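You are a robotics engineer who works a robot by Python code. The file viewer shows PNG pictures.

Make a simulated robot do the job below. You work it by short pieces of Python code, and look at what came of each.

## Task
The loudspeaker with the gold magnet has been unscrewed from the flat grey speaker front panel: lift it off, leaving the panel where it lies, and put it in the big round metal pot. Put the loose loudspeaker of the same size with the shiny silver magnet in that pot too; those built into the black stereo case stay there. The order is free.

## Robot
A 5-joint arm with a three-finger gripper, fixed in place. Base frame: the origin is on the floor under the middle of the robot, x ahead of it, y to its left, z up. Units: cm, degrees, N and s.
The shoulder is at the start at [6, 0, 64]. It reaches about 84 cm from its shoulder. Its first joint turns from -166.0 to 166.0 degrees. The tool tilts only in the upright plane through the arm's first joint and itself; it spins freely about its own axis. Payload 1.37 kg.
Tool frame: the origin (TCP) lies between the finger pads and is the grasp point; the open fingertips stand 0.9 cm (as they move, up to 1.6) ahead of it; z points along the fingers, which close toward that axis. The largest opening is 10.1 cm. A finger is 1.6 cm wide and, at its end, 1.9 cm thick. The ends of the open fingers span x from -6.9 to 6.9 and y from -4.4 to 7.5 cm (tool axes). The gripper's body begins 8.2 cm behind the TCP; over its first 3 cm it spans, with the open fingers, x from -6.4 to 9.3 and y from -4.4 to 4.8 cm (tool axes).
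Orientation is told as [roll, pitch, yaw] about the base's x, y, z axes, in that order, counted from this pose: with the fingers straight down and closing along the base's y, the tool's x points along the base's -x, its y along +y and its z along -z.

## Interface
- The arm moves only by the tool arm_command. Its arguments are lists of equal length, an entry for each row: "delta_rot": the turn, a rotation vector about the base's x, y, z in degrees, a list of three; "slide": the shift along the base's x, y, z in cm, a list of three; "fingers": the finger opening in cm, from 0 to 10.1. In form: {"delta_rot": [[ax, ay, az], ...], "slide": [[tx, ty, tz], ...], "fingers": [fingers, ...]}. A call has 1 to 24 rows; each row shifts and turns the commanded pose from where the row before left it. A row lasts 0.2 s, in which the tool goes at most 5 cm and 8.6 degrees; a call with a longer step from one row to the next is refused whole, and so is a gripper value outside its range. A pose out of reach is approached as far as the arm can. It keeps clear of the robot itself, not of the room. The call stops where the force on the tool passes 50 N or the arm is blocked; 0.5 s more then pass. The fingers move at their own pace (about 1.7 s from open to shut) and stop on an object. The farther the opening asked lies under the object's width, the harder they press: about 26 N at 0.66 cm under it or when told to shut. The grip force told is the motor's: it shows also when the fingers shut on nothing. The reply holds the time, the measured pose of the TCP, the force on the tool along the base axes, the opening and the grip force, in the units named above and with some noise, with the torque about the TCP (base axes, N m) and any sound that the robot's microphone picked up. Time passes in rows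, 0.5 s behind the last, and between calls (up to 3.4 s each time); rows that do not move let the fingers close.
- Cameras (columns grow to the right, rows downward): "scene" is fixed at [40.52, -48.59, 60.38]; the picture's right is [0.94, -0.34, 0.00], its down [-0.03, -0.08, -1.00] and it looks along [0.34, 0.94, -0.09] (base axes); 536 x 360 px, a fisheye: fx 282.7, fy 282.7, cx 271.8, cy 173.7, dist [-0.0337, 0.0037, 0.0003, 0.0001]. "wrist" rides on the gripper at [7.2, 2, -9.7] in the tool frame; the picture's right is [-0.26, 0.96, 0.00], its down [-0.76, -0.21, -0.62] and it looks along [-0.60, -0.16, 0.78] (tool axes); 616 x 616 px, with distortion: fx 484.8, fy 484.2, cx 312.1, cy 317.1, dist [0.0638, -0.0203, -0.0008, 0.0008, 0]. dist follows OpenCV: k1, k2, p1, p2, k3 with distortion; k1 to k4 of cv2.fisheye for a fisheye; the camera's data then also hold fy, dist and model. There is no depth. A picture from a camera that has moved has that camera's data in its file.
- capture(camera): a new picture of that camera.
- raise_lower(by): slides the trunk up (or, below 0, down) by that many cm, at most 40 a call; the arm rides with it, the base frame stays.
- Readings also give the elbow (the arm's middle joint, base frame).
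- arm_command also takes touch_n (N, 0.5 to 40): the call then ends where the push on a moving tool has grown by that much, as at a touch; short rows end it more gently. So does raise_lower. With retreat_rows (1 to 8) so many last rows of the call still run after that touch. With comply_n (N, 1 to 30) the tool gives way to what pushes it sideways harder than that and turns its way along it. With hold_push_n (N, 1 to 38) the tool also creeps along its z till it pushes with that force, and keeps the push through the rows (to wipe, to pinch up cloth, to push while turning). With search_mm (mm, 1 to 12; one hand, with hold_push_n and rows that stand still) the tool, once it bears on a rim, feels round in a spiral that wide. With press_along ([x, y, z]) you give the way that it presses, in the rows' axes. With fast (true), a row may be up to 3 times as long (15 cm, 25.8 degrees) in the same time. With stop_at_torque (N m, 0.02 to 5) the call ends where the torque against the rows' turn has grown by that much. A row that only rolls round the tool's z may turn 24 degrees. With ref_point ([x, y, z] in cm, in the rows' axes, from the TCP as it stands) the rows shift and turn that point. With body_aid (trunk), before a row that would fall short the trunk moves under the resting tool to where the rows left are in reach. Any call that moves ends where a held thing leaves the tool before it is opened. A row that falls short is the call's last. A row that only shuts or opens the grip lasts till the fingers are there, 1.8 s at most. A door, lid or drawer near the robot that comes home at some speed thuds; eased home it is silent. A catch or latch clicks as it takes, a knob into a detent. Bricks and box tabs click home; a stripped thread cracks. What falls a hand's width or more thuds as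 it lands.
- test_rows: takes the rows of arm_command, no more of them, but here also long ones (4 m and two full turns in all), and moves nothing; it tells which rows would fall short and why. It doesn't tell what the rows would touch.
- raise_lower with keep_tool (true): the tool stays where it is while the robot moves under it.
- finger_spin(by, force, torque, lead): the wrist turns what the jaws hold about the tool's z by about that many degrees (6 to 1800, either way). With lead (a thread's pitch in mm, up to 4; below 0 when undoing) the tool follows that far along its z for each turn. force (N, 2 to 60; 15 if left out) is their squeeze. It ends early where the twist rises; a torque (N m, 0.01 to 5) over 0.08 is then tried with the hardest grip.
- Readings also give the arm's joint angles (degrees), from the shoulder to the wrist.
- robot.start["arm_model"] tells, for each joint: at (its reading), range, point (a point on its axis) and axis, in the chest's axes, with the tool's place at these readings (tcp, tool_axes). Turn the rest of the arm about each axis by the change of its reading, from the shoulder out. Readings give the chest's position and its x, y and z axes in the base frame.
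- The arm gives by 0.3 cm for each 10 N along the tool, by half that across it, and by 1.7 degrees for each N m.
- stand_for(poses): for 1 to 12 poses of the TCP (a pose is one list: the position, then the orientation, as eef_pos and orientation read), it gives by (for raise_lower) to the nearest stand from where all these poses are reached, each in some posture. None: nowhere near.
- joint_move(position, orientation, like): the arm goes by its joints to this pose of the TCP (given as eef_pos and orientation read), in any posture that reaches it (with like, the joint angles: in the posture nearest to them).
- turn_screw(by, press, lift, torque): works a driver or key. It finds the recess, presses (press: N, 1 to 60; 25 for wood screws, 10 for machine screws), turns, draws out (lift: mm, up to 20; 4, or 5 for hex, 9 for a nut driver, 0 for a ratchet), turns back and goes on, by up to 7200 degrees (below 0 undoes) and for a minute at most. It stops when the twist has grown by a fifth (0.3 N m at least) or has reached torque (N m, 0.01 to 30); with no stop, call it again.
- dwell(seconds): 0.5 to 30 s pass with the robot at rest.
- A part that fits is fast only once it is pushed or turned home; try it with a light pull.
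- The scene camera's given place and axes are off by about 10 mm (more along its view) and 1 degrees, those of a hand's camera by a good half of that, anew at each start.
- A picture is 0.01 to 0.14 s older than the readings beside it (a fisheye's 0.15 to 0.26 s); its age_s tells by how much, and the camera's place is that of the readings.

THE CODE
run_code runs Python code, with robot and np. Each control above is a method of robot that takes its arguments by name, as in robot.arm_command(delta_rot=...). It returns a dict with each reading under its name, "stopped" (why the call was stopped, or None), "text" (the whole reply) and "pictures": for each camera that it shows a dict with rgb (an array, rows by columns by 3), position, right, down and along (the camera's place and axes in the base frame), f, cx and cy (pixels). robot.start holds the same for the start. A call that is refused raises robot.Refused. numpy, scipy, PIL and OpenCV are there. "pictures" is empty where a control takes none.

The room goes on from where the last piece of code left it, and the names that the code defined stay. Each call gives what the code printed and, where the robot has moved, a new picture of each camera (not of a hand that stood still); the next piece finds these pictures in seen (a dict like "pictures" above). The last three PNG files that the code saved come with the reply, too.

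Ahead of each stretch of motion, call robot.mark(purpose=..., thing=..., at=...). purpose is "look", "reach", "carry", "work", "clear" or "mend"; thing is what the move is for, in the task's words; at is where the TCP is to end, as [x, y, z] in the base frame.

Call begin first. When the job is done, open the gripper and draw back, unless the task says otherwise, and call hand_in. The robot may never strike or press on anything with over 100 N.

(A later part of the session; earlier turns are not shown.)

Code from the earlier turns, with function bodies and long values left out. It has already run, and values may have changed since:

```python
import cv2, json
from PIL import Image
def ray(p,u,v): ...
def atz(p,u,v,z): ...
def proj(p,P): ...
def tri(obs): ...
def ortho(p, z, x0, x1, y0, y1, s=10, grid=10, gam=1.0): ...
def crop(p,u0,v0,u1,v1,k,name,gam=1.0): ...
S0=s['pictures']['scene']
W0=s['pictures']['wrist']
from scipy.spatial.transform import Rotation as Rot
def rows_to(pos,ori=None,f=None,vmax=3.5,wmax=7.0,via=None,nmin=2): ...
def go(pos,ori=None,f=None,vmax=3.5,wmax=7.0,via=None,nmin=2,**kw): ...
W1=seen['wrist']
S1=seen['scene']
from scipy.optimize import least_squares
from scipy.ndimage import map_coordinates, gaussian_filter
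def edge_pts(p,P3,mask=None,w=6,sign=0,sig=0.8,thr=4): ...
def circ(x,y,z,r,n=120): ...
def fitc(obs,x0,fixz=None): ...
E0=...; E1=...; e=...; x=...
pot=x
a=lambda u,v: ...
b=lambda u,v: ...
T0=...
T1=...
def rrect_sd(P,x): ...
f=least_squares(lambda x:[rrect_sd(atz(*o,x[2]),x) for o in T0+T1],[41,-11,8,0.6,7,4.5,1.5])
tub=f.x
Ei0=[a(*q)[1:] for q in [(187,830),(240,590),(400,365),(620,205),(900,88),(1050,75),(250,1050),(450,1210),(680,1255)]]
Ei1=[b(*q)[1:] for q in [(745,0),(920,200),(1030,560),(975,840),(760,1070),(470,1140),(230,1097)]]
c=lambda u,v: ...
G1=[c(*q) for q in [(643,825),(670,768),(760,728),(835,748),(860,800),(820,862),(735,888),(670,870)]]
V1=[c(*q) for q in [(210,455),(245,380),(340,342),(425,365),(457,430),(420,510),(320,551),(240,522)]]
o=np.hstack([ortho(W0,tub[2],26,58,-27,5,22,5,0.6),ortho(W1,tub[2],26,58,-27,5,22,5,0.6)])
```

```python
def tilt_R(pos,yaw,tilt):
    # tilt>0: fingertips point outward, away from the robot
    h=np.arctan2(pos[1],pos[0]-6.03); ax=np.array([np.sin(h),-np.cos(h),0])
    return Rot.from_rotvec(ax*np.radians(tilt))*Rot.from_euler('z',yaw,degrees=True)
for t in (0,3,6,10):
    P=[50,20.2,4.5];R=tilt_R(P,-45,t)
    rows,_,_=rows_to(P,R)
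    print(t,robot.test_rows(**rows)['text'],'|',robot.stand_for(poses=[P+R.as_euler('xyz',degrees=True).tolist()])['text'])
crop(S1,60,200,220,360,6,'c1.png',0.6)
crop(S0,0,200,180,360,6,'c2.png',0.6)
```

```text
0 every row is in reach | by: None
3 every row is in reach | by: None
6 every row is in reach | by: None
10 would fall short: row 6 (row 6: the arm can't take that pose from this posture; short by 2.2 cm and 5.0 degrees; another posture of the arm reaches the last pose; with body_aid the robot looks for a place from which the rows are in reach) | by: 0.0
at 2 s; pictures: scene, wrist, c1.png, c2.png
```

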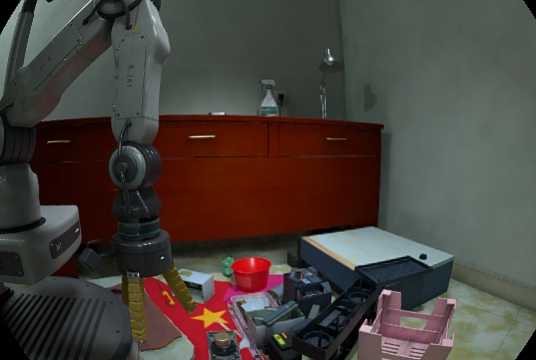

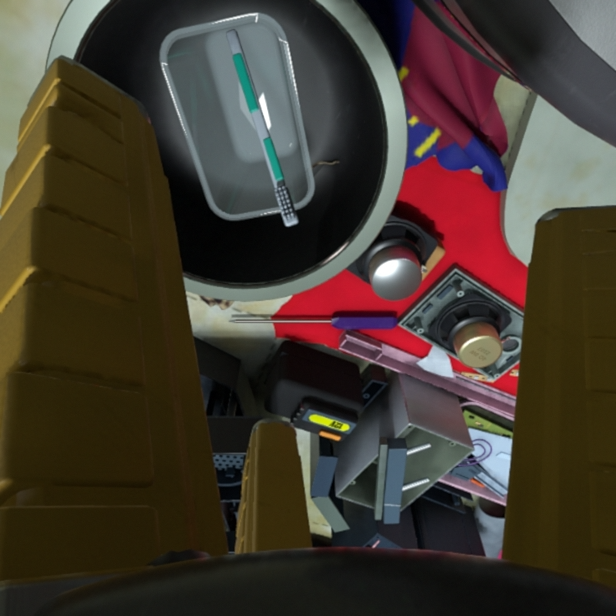

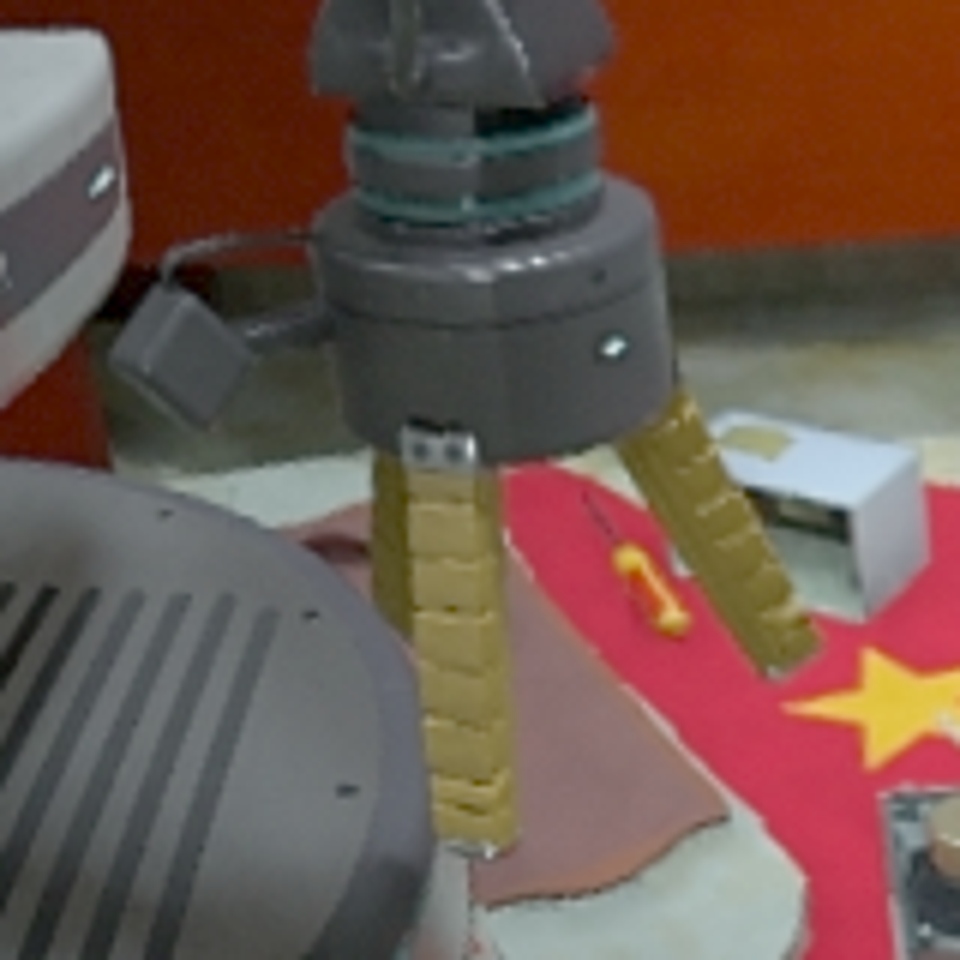

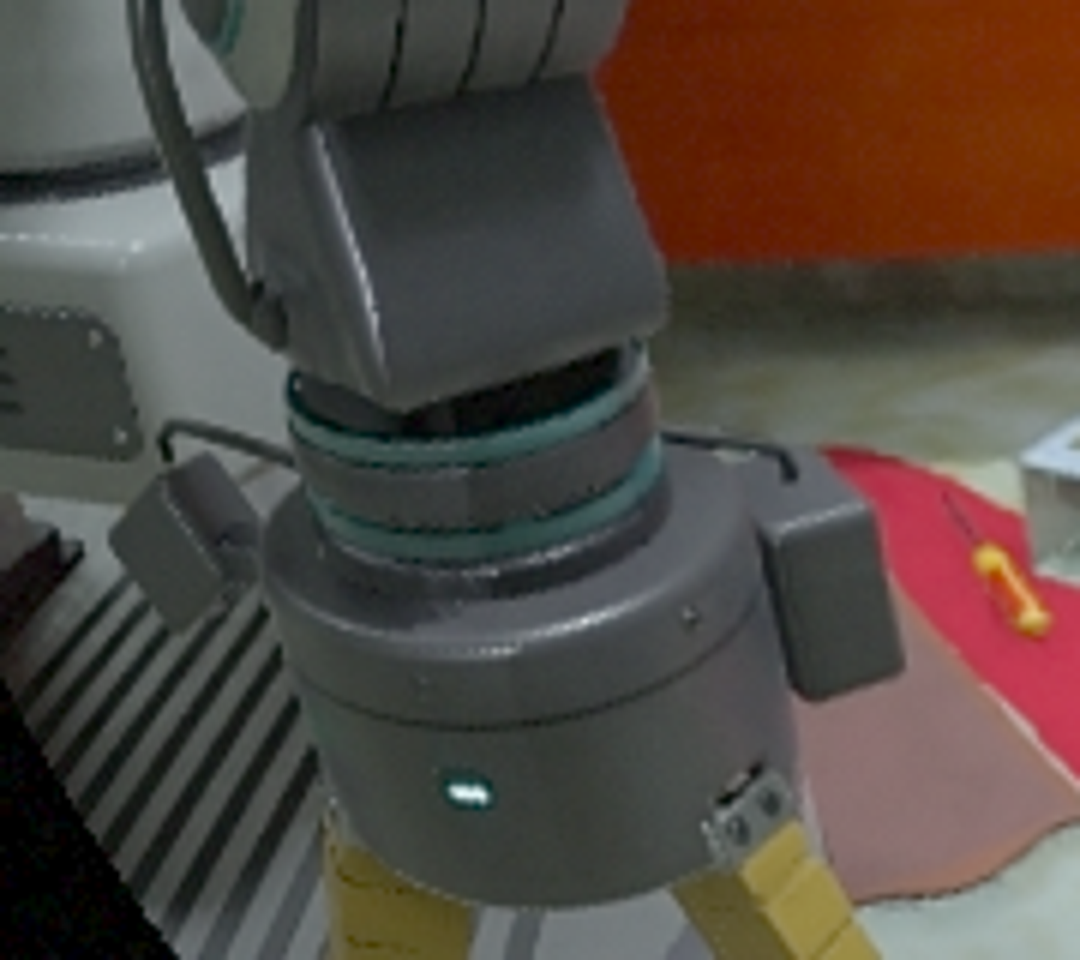

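```python
rows,_,_=rows_to([42.5,6,29],[0,0,-80],wmax=8.3)
print(robot.test_rows(**rows)['text'],np.abs(rows['delta_rot']).max())
robot.mark(purpose='reach',thing='loudspeaker with the gold magnet',at=[42.5,6,29])
r=go([42.5,6,29],[0,0,-80],wmax=8.3)
```

```text
every row is in reach 7.812500000000001
clock: 6.5
eef_pos: [42.54, 6.13, 28.81]
orientation: [-0.3, 0.0, -79.9]
ft_force: [0.7, 1.0, 1.1]
torque: [0.01, 0.0, 0.01]
width: 9.59
finger_force: 0.3
joint angles: [-9.6, 59.6, 0.0, 114.4, 0.0, 6.4, 89.4]
elbow: [36.43, 5.13, 78.1]
joints allow a turn about the tool's z of: [80.0, -260.0]
trunk travel left (down, up): [-3.9, 55.1]
chest position: [0.11, -0.0, 63.92]
chest axes: [[1.0, 0.0, -0.0002], [0.0, 1.0, -0.0009], [0.0002, 0.0009, 1.0]]
at 7 s; pictures: scene, wrist
```

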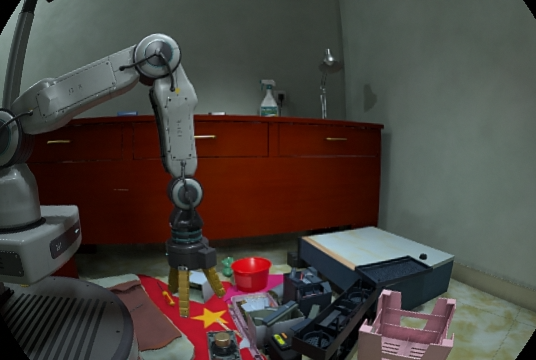

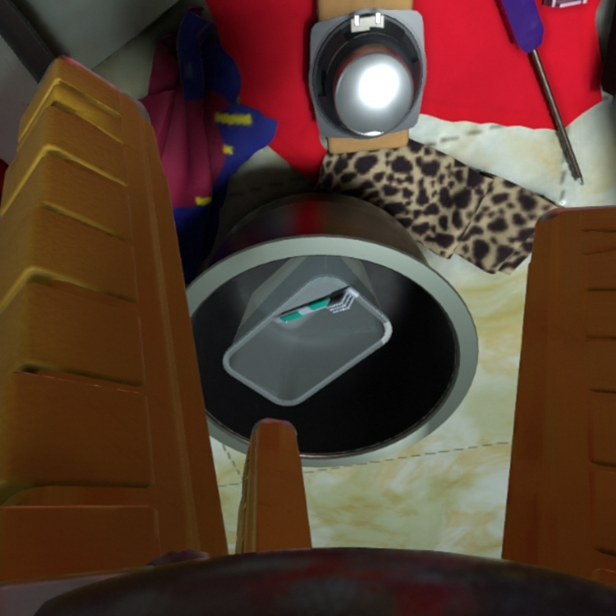

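```python
W2=seen['wrist'];S2=seen['scene']
crop(W2,180,180,490,480,4,'c1.png',0.5)
crop(W2,200,0,616,220,3,'c2.png',0.7)
crop(W1,200,50,540,400,3,'c3.png',0.7)
```

```text
at 7 s; pictures: c1.png, c2.png, c3.png
```

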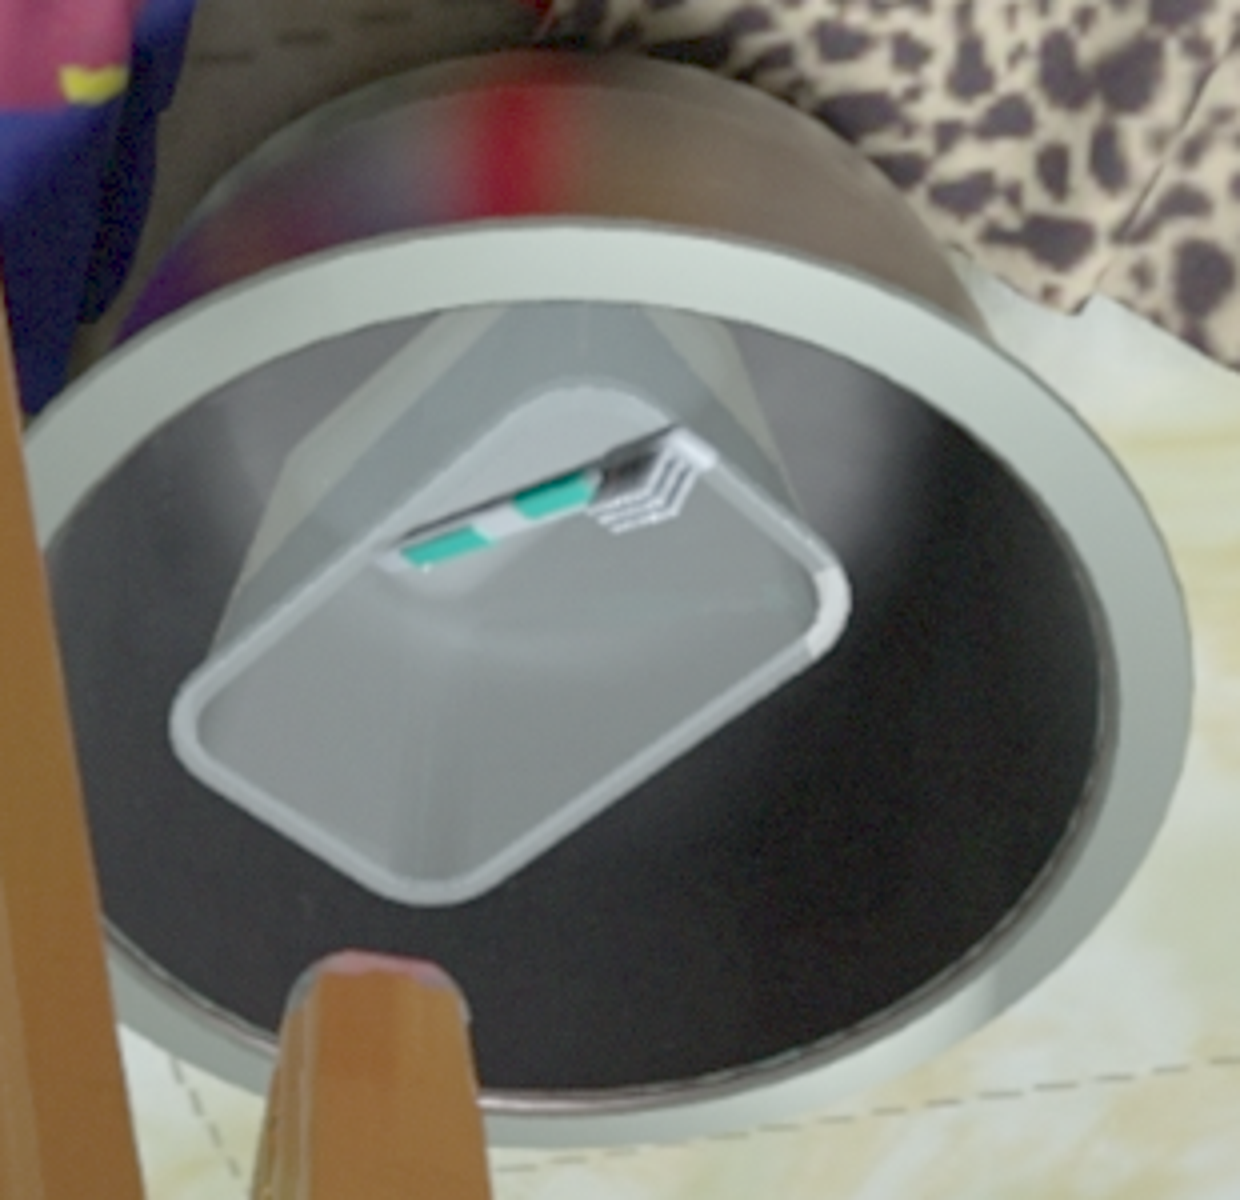

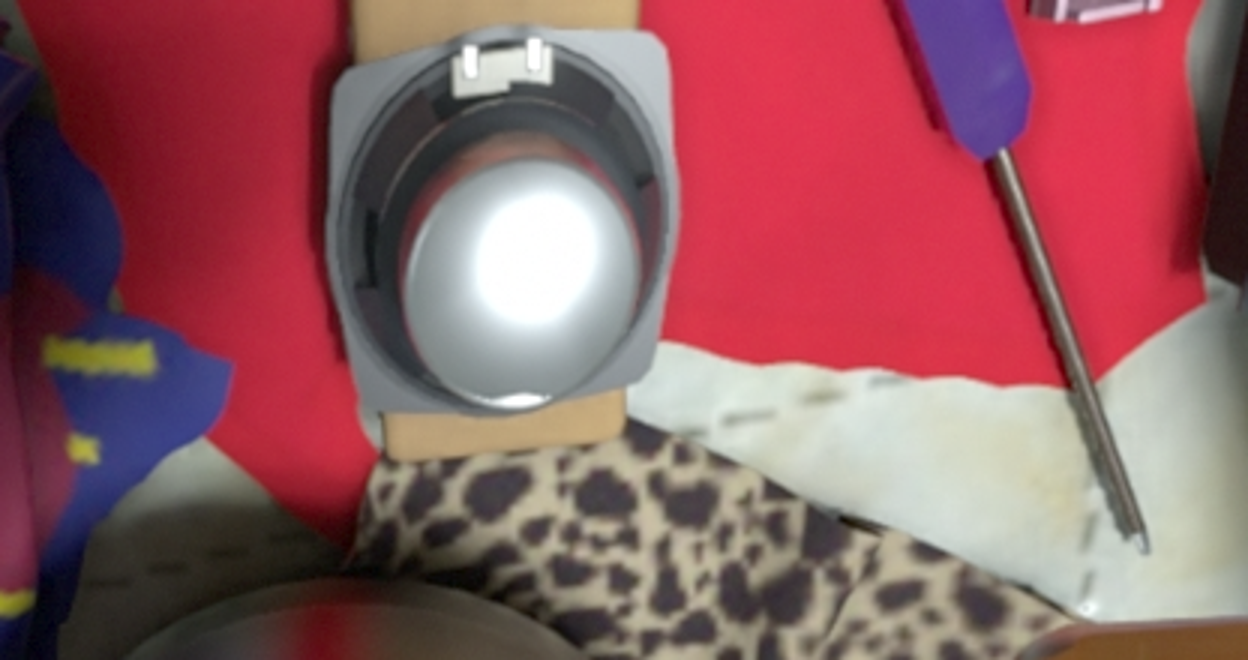

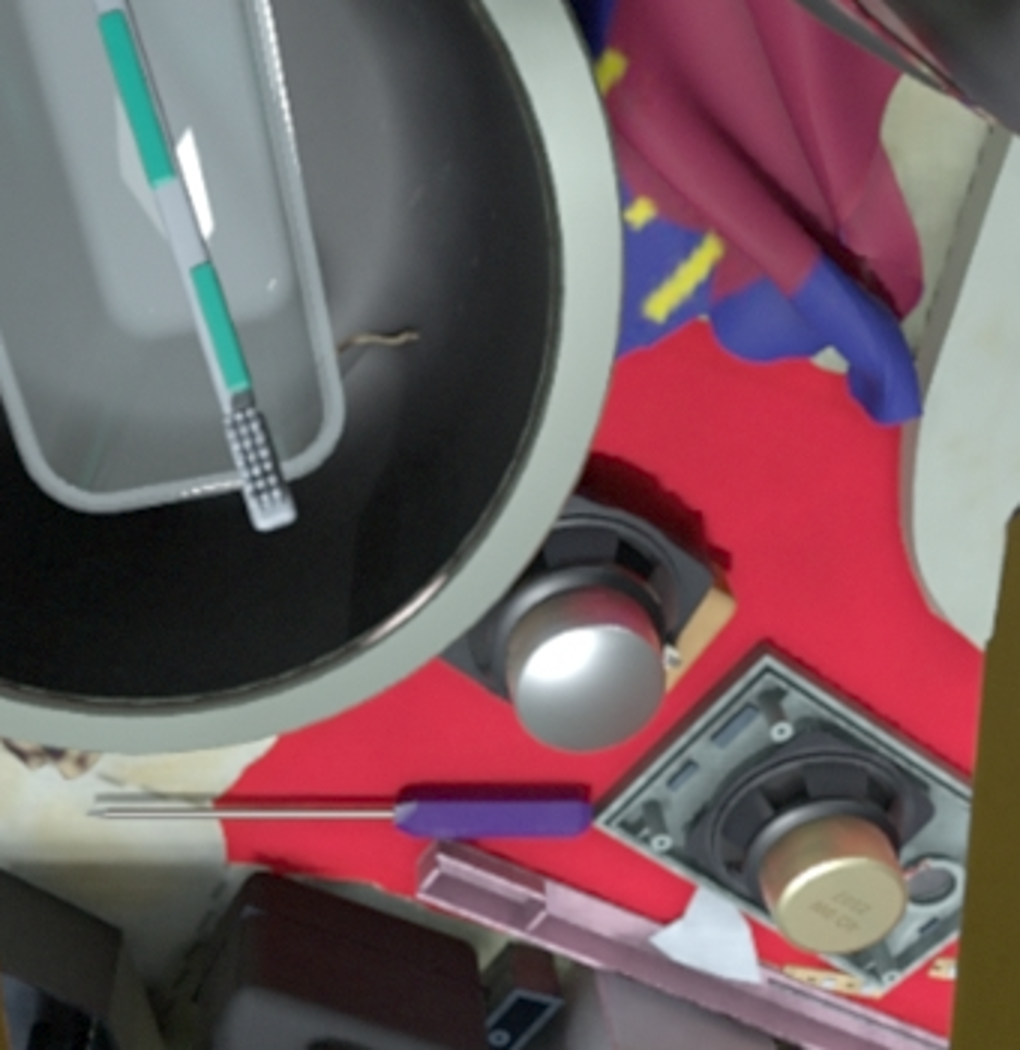

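```python
def corr(p,d):
    A=np.stack([p['right'],p['down'],p['along']],1)
    B=A@Rot.from_rotvec(d[3:6],degrees=True).as_matrix()
    q=dict(p);q['position']=p['position']+A@d[:3];q['right'],q['down'],q['along']=B.T
    return q
VW={'W0':W0,'W1':W1,'W2':W2,'S':S0}
mk=lambda n,u0,v0,k:(lambda u,v:(n,u0+u/k-.5,v0+v/k-.5))
A0=mk('W0',340,0,4);B1=mk('W1',130,0,4);C1=mk('W1',330,190,5);D1=mk('W1',200,50,3);A2=mk('W2',180,180,4);B2=mk('W2',200,0,3)
PTS={'g0':([A0(494,460),B1(428,217),A2(412,560)],None),
'g1':([A0(663,558),B1(496,443),A2(481,537)],None),
'g2':([A0(781,612),B1(547,556),A2(522,508)],None),
'g3':([A0(934,696),B1(597,718),A2(591,487)],None),
'wire':([A0(1036,437),B1(834,649)],(0.8,0.6)),
'end':([A0(410,403),B1(405,122)],(1.1,0.5)),
'sdtip':([D1(90,813),B2(1147,553)],(0.5,0.6)),
'sdneck':([D1(397,814),B2(997,153)],None),
'y1':([D1(652,316),B2(156,358)],None),
'y2':([D1(716,240),B2(45,351)],None),
'y3':([D1(640,212),B2(84,449)],None),
'y4':([D1(617,55),A2(62,78)],None),
'redc':([D1(227,862),B2(1206,300)],(0.2,0.2)),
'sdtop':([B1(645,903),A2(700,446)],None)}
del PTS['y4']
CIR={'potO':[('W0',*e) for e in E0[::4]]+[('W1',*e) for e in E1[::4]]+[A2(*q) for q in [(30,438),(230,285),(570,223),(860,278),(1100,445),(1194,680),(1100,915),(880,1080),(580,1148),(200,1075)]],
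'potI':[('W0',*e) for e in Ei0]+[('W1',*e) for e in Ei1]+[A2(*q) for q in [(50,545),(250,365),(560,299),(860,370),(1070,560),(1119,710),(1020,935),(800,1075),(560,1115),(180,1005)]],
'silver':[('W1',*e) for e in V1]+[B2(*q) for q in [(405,290),(440,200),(525,157),(605,190),(640,280),(600,372),(515,408),(440,375)]],
'gold':[('W1',*e) for e in G1]+[mk('S',180,290,10)(*q) for q in [(352,468),(425,422),(502,465),(428,510)]]}
TUB=[('W0',*o[1:]) for o in T0]+[('W1',*o[1:]) for o in T1]+[A2(*q) for q in [(170,725),(195,672),(370,535),(535,392),(590,375),(650,400),(820,545),(851,600),(825,655),(650,780),(480,892),(425,907),(370,888),(200,778)]]
def unpack(x):
    V={k:corr(p,x[6:12] if k[0]=='S' else x[:6]) for k,p in VW.items()}
    return V
def resid(x):
    V=unpack(x);r=list(x[:3]/0.4)+list(x[3:6]/0.45)+list(x[6:9]/0.8)+list(x[9:12]/0.7)
    for n,(obs,zp) in PTS.items():
        X,_=tri([(V[k],u,v) for k,u,v in obs])
        for k,u,v in obs: r+=list((proj(V[k],X)[0]-[u,v])/1.2)
        if zp: r.append((X[2]-zp[0])/zp[1])
    t=x[12:19]
    r+=[rrect_sd(atz(V[k],u,v,t[2]),t)/0.12 for k,u,v in TUB]
    for i,(n,obs) in enumerate(CIR.items()):
        c=x[19+4*i:23+4*i]
        r+=[(np.linalg.norm(atz(V[k],u,v,c[2])[:2]-c[:2])-c[3])/(0.25 if k[0]=='S' else 0.12) for k,u,v in obs]
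    return np.array(r)
x0=np.r_[np.zeros(12),tub,pot,pot-[0,0,0,1.3],47,7,6,2.3,50,20,6,2.3]
def solve(x0):
    f=least_squares(resid,x0,loss='soft_l1',diff_step=None);x=f.x
    sd=np.sqrt(np.diag(np.linalg.inv(f.jac.T@f.jac)))
    print('rms',np.sqrt(np.mean(f.fun**2)),'wrist',x[:6],sd[:6],'scene',x[6:12]);print('tub',x[12:19],np.degrees(x[15]))
    for i,n in enumerate(CIR): print(n,x[19+4*i:23+4*i],sd[19+4*i:23+4*i])
    V=unpack(x)
    for n,(obs,zp) in PTS.items():
        X,e=tri([(V[k],u,v) for k,u,v in obs]);print(n,X,np.array(e))
    return x,V
X,V=solve(x0)
```

```text
rms 0.5928370438699226 wrist [-0.19  0.26 -0.78  0.7  -0.06  0.32] [0.11 0.21 0.23 0.17 0.16 0.09] scene [-0.06  0.05 -0.05 -0.09 -0.07  0.03]
tub [ 39.96 -11.82   9.8    0.7    6.62   4.25   1.86] 39.89802913443108
potO [ 41.07 -11.83  12.86  11.69] [0.04 0.03 0.29 0.03]
potI [ 40.97 -11.83  12.9   10.33] [0.05 0.05 0.3  0.04]
silver [45.94  6.05  7.57  2.3 ] [0.06 0.05 0.31 0.03]
gold [49.76 19.89  6.19  2.26] [1.34 2.06 2.45 0.14]
g0 [ 37.44 -14.23   2.86] [0.13 0.15 0.05]
g1 [ 39.51 -11.62   5.52] [0.06 0.09 0.05]
g2 [40.57 -9.91  6.91] [0.03 0.01 0.03]
g3 [42.1  -7.92  9.06] [0.03 0.04 0.01]
wire [41.13 -2.74  0.76] [0.02 0.02]
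end [ 36.41 -15.42   1.36] [0.02 0.02]
sdtip [63.17 -4.07  0.89] [0.04 0.04]
sdneck [57.25  6.16  1.17] [0.07 0.07]
y1 [37.27  3.44  0.11] [0.02 0.02]
y2 [34.5   3.79 -0.  ] [0.04 0.04]
y3 [34.97  1.29  0.04] [0.02 0.02]
redc [63.52  1.99 -0.13] [0.01 0.01]
sdtop [44.15 -5.72 11.14] [0.01 0.01]
at 7 s; pictures: none, as the robot has not moved
```

```python
def T(*obs): 
    X_,e=tri([(V[k],u,v) for k,u,v in obs]);return X_,np.array(e)
print('flange corner',T(C1(540,258),B2(340,74)))
print('terminal',T(C1(470,398),B2(500,70)))
fl=[B2(*q) for q in [(340,74),(660,36),(648,370),(365,405),(327,230),(679,200),(500,28),(505,417)]]
print(np.array([atz(V[k],u,v,2.0) for k,u,v in fl]))
def draw(p,curves,box,k,name,gam=0.55):
    u0,v0,u1,v1=box
    im=(255*(p['rgb'][v0:v1,u0:u1]/255.)**gam).astype(np.uint8); im=cv2.resize(im,None,fx=k,fy=k,interpolation=cv2.INTER_CUBIC)
    cols=[(255,255,0),(0,255,255),(255,0,255),(0,255,0),(255,128,0),(80,80,255)]
    for i,C in enumerate(curves):
        uv=(proj(p,C)+.5-[u0,v0])*k
        for q in uv: cv2.circle(im,(int(q[0]),int(q[1])),1,cols[i%6],-1)
    Image.fromarray(im).save(name)
draw(V['W2'],[circ(41.03,-11.83,0,8),circ(41.03,-11.83,2,9.3),circ(41.03,-11.83,7,9.8),circ(41.03,-11.83,12.5,10.1)],(180,170,490,480),4,'c1.png')
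draw(V['W0'],[circ(41.03,-11.83,0,8),circ(41.03,-11.83,2,9.3),circ(41.03,-11.83,7,9.8),circ(41.03,-11.83,12.5,10.1)],(340,0,616,340),4,'c2.png')
o=np.hstack([ortho(V['W1'],1.3,38,58,-2,30,22,5,0.6),ortho(V['W2'],2,38,58,-2,30,22,5,0.6)])
o2=np.hstack([ortho(V['W1'],0.8,28,54,-28,4,22,5,0.5),ortho(V['W0'],0.8,28,54,-28,4,22,5,0.5)])
Image.fromarray(np.vstack([o,o2])).save('o1.png')
```

```text
flange corner (array([42.57,  9.43,  2.7 ]), array([0.03, 0.03]))
terminal (array([45.61,  9.46,  3.91]), array([0.33, 0.33]))
[[42.59  9.33  2.  ]
 [49.48  9.31  2.  ]
 [49.53  2.49  2.  ]
 [42.56  2.36  2.  ]
 [42.01  6.34  2.  ]
 [50.06  6.14  2.  ]
 [46.07  9.81  2.  ]
 [46.03  1.72  2.  ]]
at 7 s; pictures: c1.png, c2.png, o1.png
```

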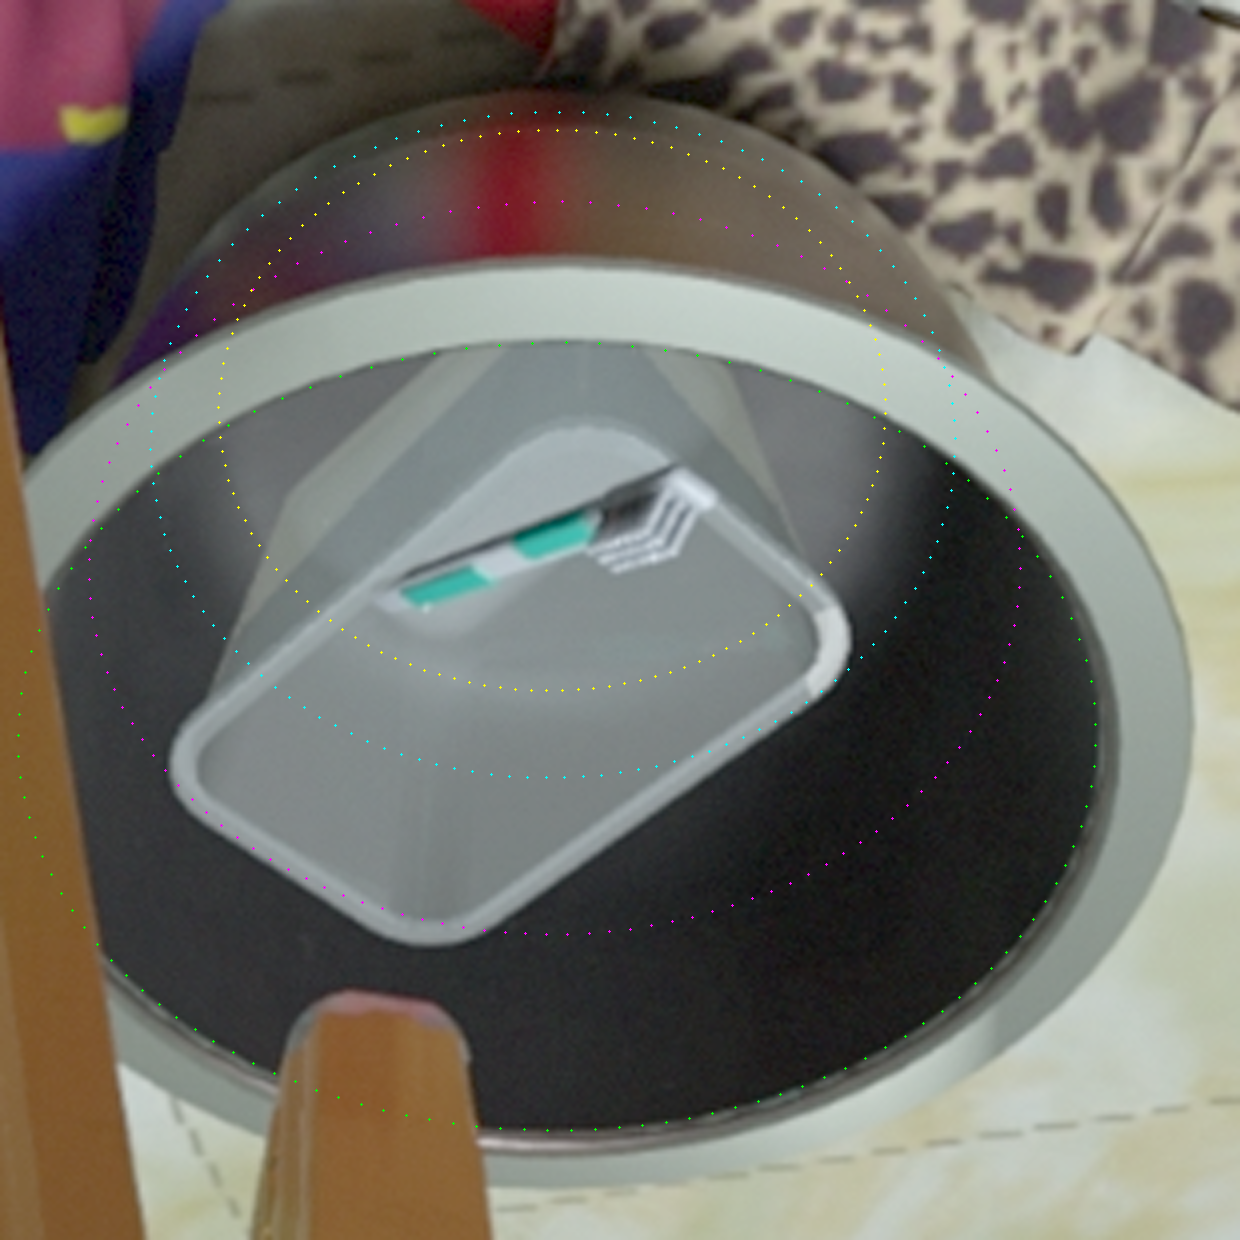

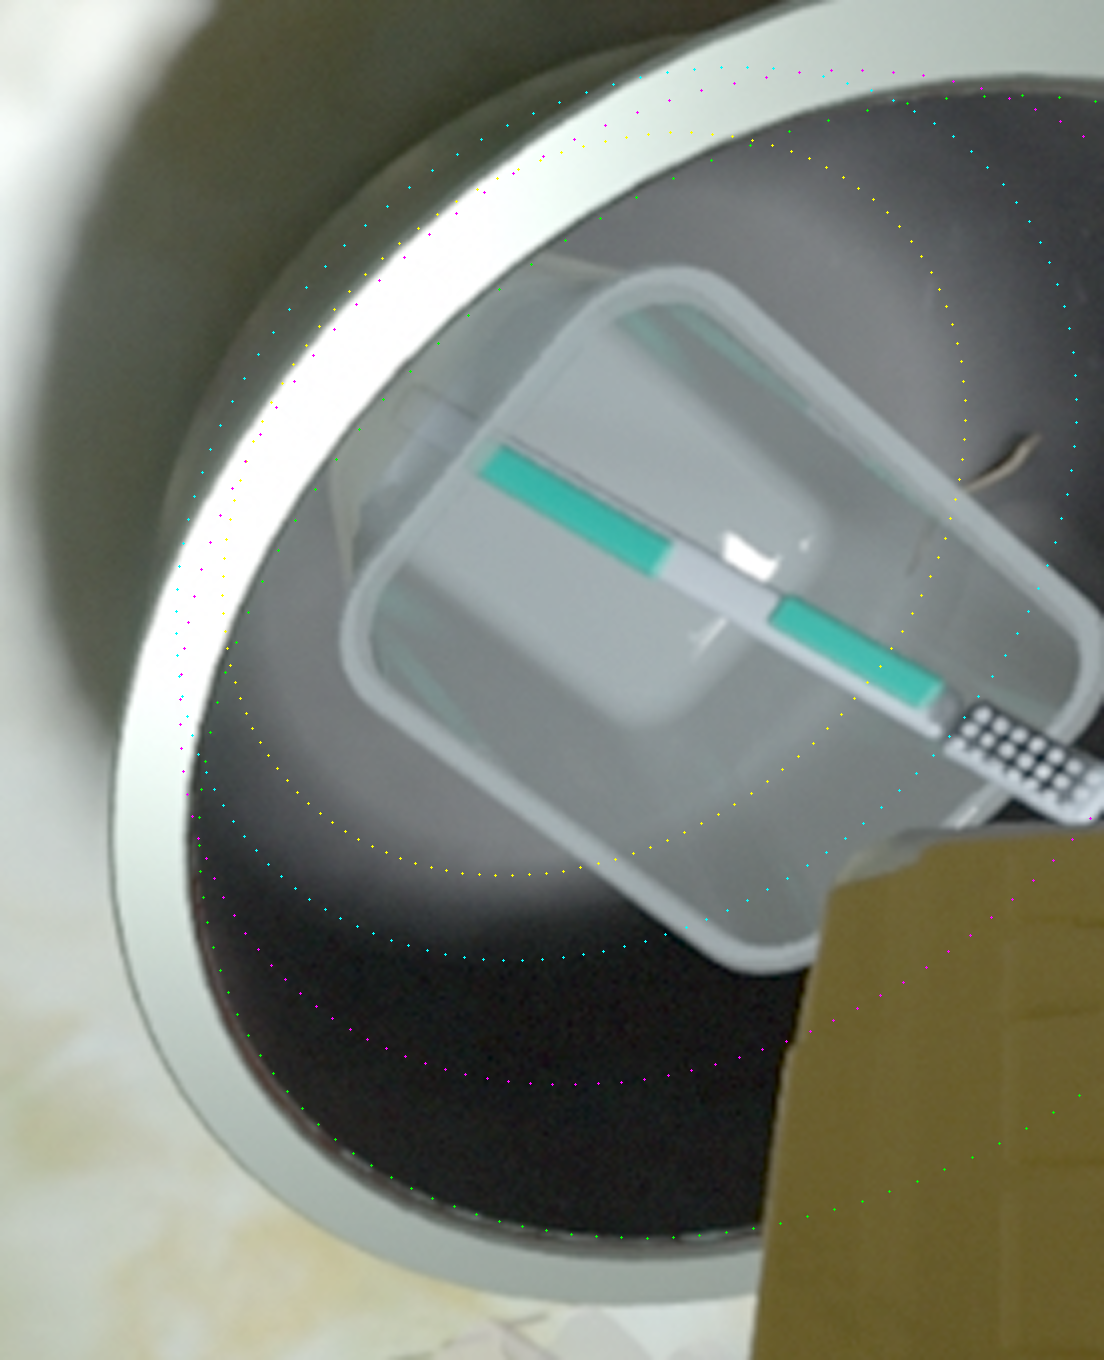

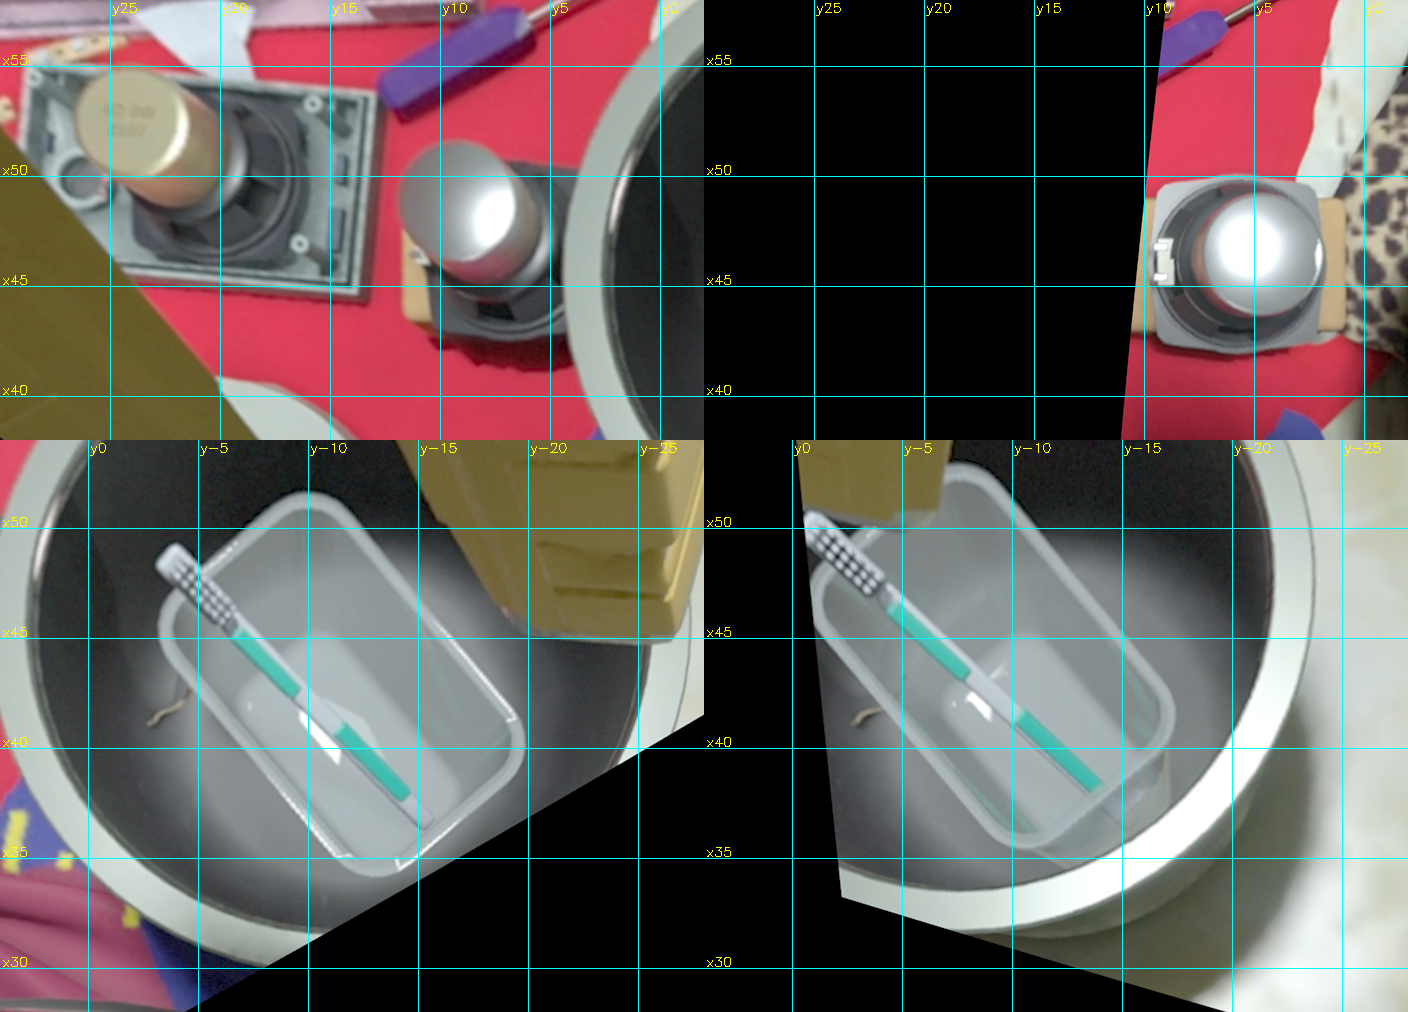

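```python
rows,_,_=rows_to([49.8,19.9,13.5],[0,0,-65],f=8,via=[[48.5,17.5,22]])
print(robot.test_rows(**rows)['text'])
robot.mark(purpose='reach',thing='loudspeaker with the gold magnet',at=[49.8,19.9,13.5])
r=go([49.8,19.9,13.5],[0,0,-65],f=8,via=[[48.5,17.5,22]])
```

```text
every row is in reach
clock: 8.7
eef_pos: [49.92, 19.85, 13.42]
orientation: [-0.2, -0.2, -65.0]
ft_force: [0.0, 0.6, 0.1]
torque: [-0.02, 0.03, -0.01]
width: 7.85
finger_force: 1.8
joint angles: [-24.3, 92.4, 0.0, 61.9, 0.0, 25.8, 89.3]
elbow: [36.74, 13.83, 59.3]
joints allow a turn about the tool's z of: [80.0, -260.0]
trunk travel left (down, up): [-3.9, 55.1]
chest position: [0.12, 0.03, 63.92]
chest axes: [[1.0, 0.0, -0.0003], [0.0, 1.0, -0.0013], [0.0003, 0.0013, 1.0]]
at 9 s; pictures: scene, wrist
```

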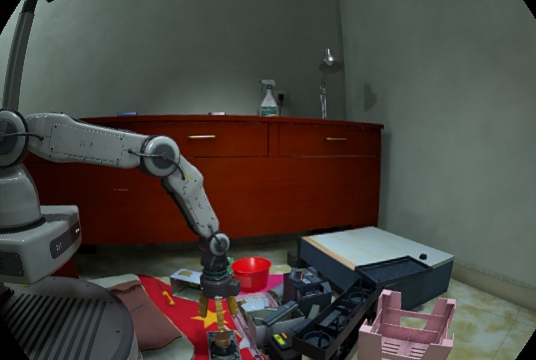

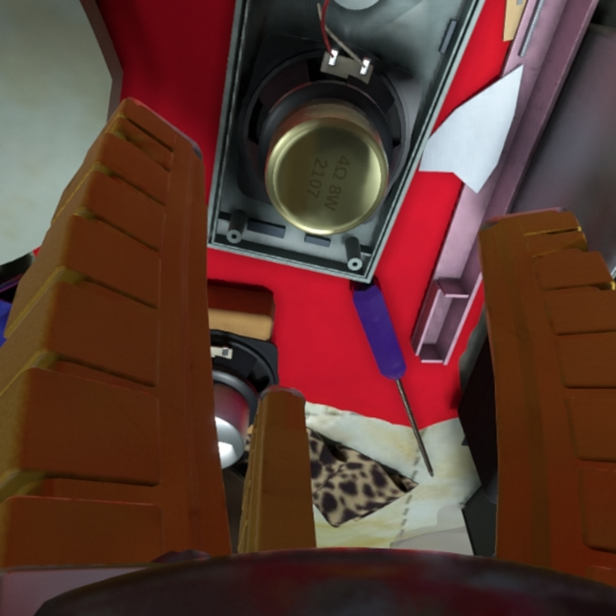

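```python
W3=seen['wrist'];S3=seen['scene']
crop(W3,190,0,490,300,4,'c1.png',0.5)
crop(S3,180,270,270,360,10,'c2.png',0.7)
```

```text
at 9 s; pictures: c1.png, c2.png
```

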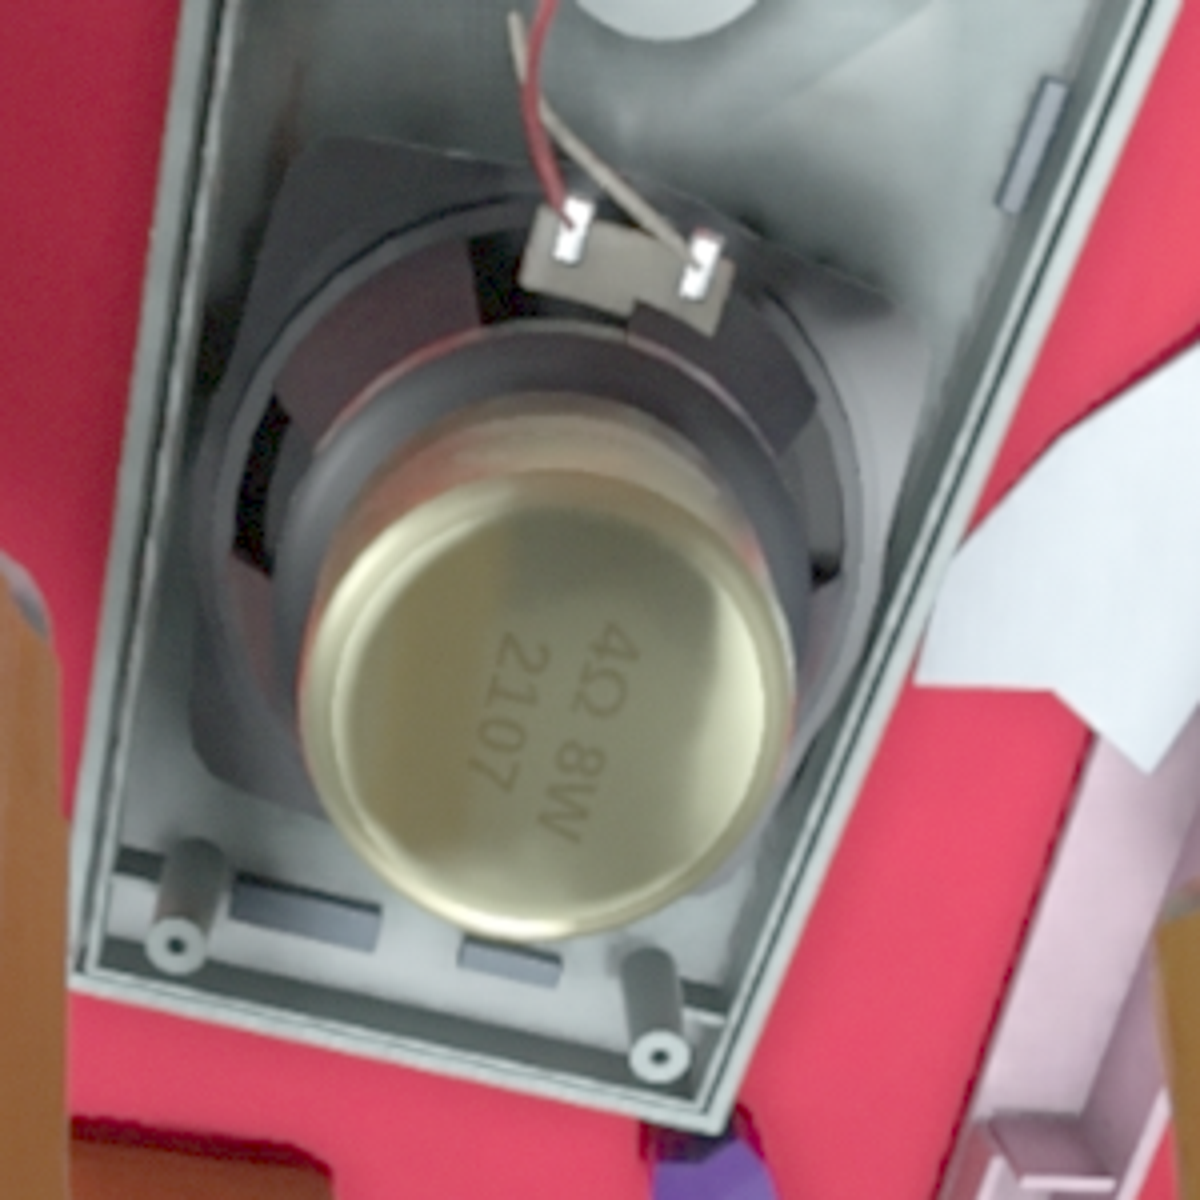

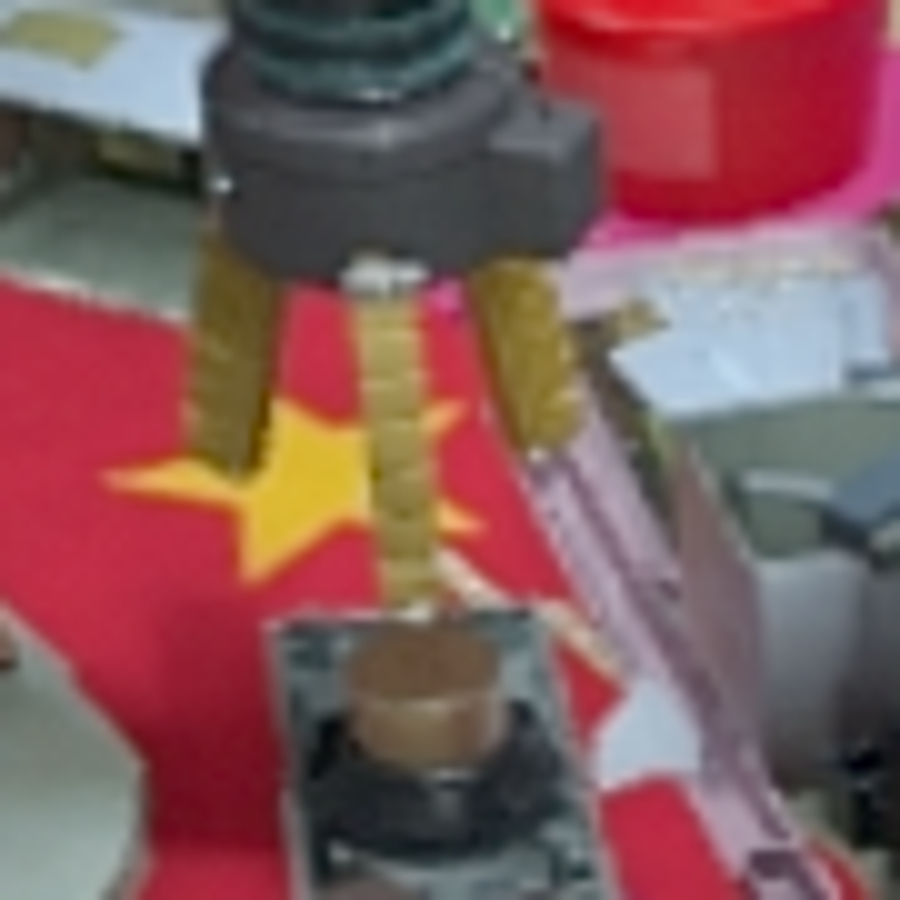

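```python
VW['W3']=W3;A3=mk('W3',190,0,4)
CIR['gold']+=[A3(*q) for q in [(303,710),(355,560),(450,490),(560,473),(700,530),(790,690),(735,850),(540,940),(375,860)]]
PTS.update({'post1':([C1(652,518),A3(176,945)],None),'post2':([C1(451,704),A3(659,1056)],None),
'pc1':([C1(629,391),A3(68,986)],None),'pc2':([C1(339,672),A3(724,1133)],None)})
PTS['sdtip'][0].append(('W3',432,476));PTS['sdneck'][0].append(('W3',397.5,377));PTS['redc'][0].append(('W3',459,416))
X,V=solve(X)
for z in (0.8,1.2):
    print(z,np.array([atz(V['W3'],*A3(*q)[1:],z) for q in [(318,140),(930,335),(200,765),(745,875),(188,550),(640,165)]]))
g=X[31:35]
draw(V['W3'],[circ(*g),circ(g[0],g[1],3.4,2.35),circ(g[0],g[1],2.8,2.9),circ(g[0],g[1],1.0,3.95)],(190,0,490,300),4,'c1.png')
draw(V['W1'],[circ(*g),circ(g[0],g[1],3.4,2.35),circ(g[0],g[1],2.8,2.9),circ(g[0],g[1],1.0,3.95)],(390,250,540,400),7,'c2.png')
```

```text
rms 0.5894148895789898 wrist [-0.23  0.16 -0.74  0.62 -0.03  0.37] [0.1  0.17 0.2  0.12 0.15 0.07] scene [ 0.03  0.08 -0.08 -0.12  0.01 -0.03]
tub [ 39.95 -11.82   9.74   0.7    6.62   4.25   1.86] 39.86558270312141
potO [ 41.06 -11.84  12.79  11.69] [0.04 0.03 0.26 0.03]
potI [ 40.96 -11.83  12.84  10.34] [0.05 0.05 0.26 0.04]
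silver [45.94  6.06  7.52  2.3 ] [0.06 0.05 0.28 0.03]
gold [50.04 20.32  5.66  2.3 ] [0.07 0.07 0.26 0.03]
g0 [ 37.44 -14.23   2.81] [0.14 0.16 0.05]
g1 [ 39.51 -11.62   5.47] [0.06 0.09 0.05]
g2 [40.57 -9.91  6.85] [0.04 0.   0.04]
g3 [42.09 -7.92  9.  ] [0.02 0.03 0.02]
wire [41.13 -2.74  0.73] [0.02 0.02]
end [ 36.41 -15.41   1.3 ] [0.03 0.03]
sdtip [63.09 -4.07  0.98] [0.06 0.06 0.04]
sdneck [57.35  6.17  1.09] [0.12 0.05 0.13]
y1 [37.27  3.44  0.06] [0.02 0.02]
y2 [34.51  3.8  -0.05] [0.04 0.04]
y3 [34.97  1.3  -0.01] [0.02 0.02]
redc [63.43  1.97 -0.03] [0.03 0.05 0.03]
sdtop [44.14 -5.72 11.07] [0.02 0.02]
post1 [46.4  15.56  2.49] [0.02 0.02]
post2 [52.59 14.96  2.49] [0.02 0.02]
pc1 [44.8  13.93  1.02] [0.09 0.09]
pc2 [53.98 13.06  1.05] [0.05 0.05]
0.8 [[47.12 24.01  0.8 ]
 [53.81 23.27  0.8 ]
 [46.37 17.16  0.8 ]
 [53.41 16.81  0.8 ]
 [46.06 19.74  0.8 ]
 [50.39 24.32  0.8 ]]
1.2 [[47.14 24.07  1.2 ]
 [53.72 23.34  1.2 ]
 [46.41 17.35  1.2 ]
 [53.32 17.    1.2 ]
 [46.1  19.87  1.2 ]
 [50.36 24.38  1.2 ]]
at 9 s; pictures: c1.png, c2.png
```

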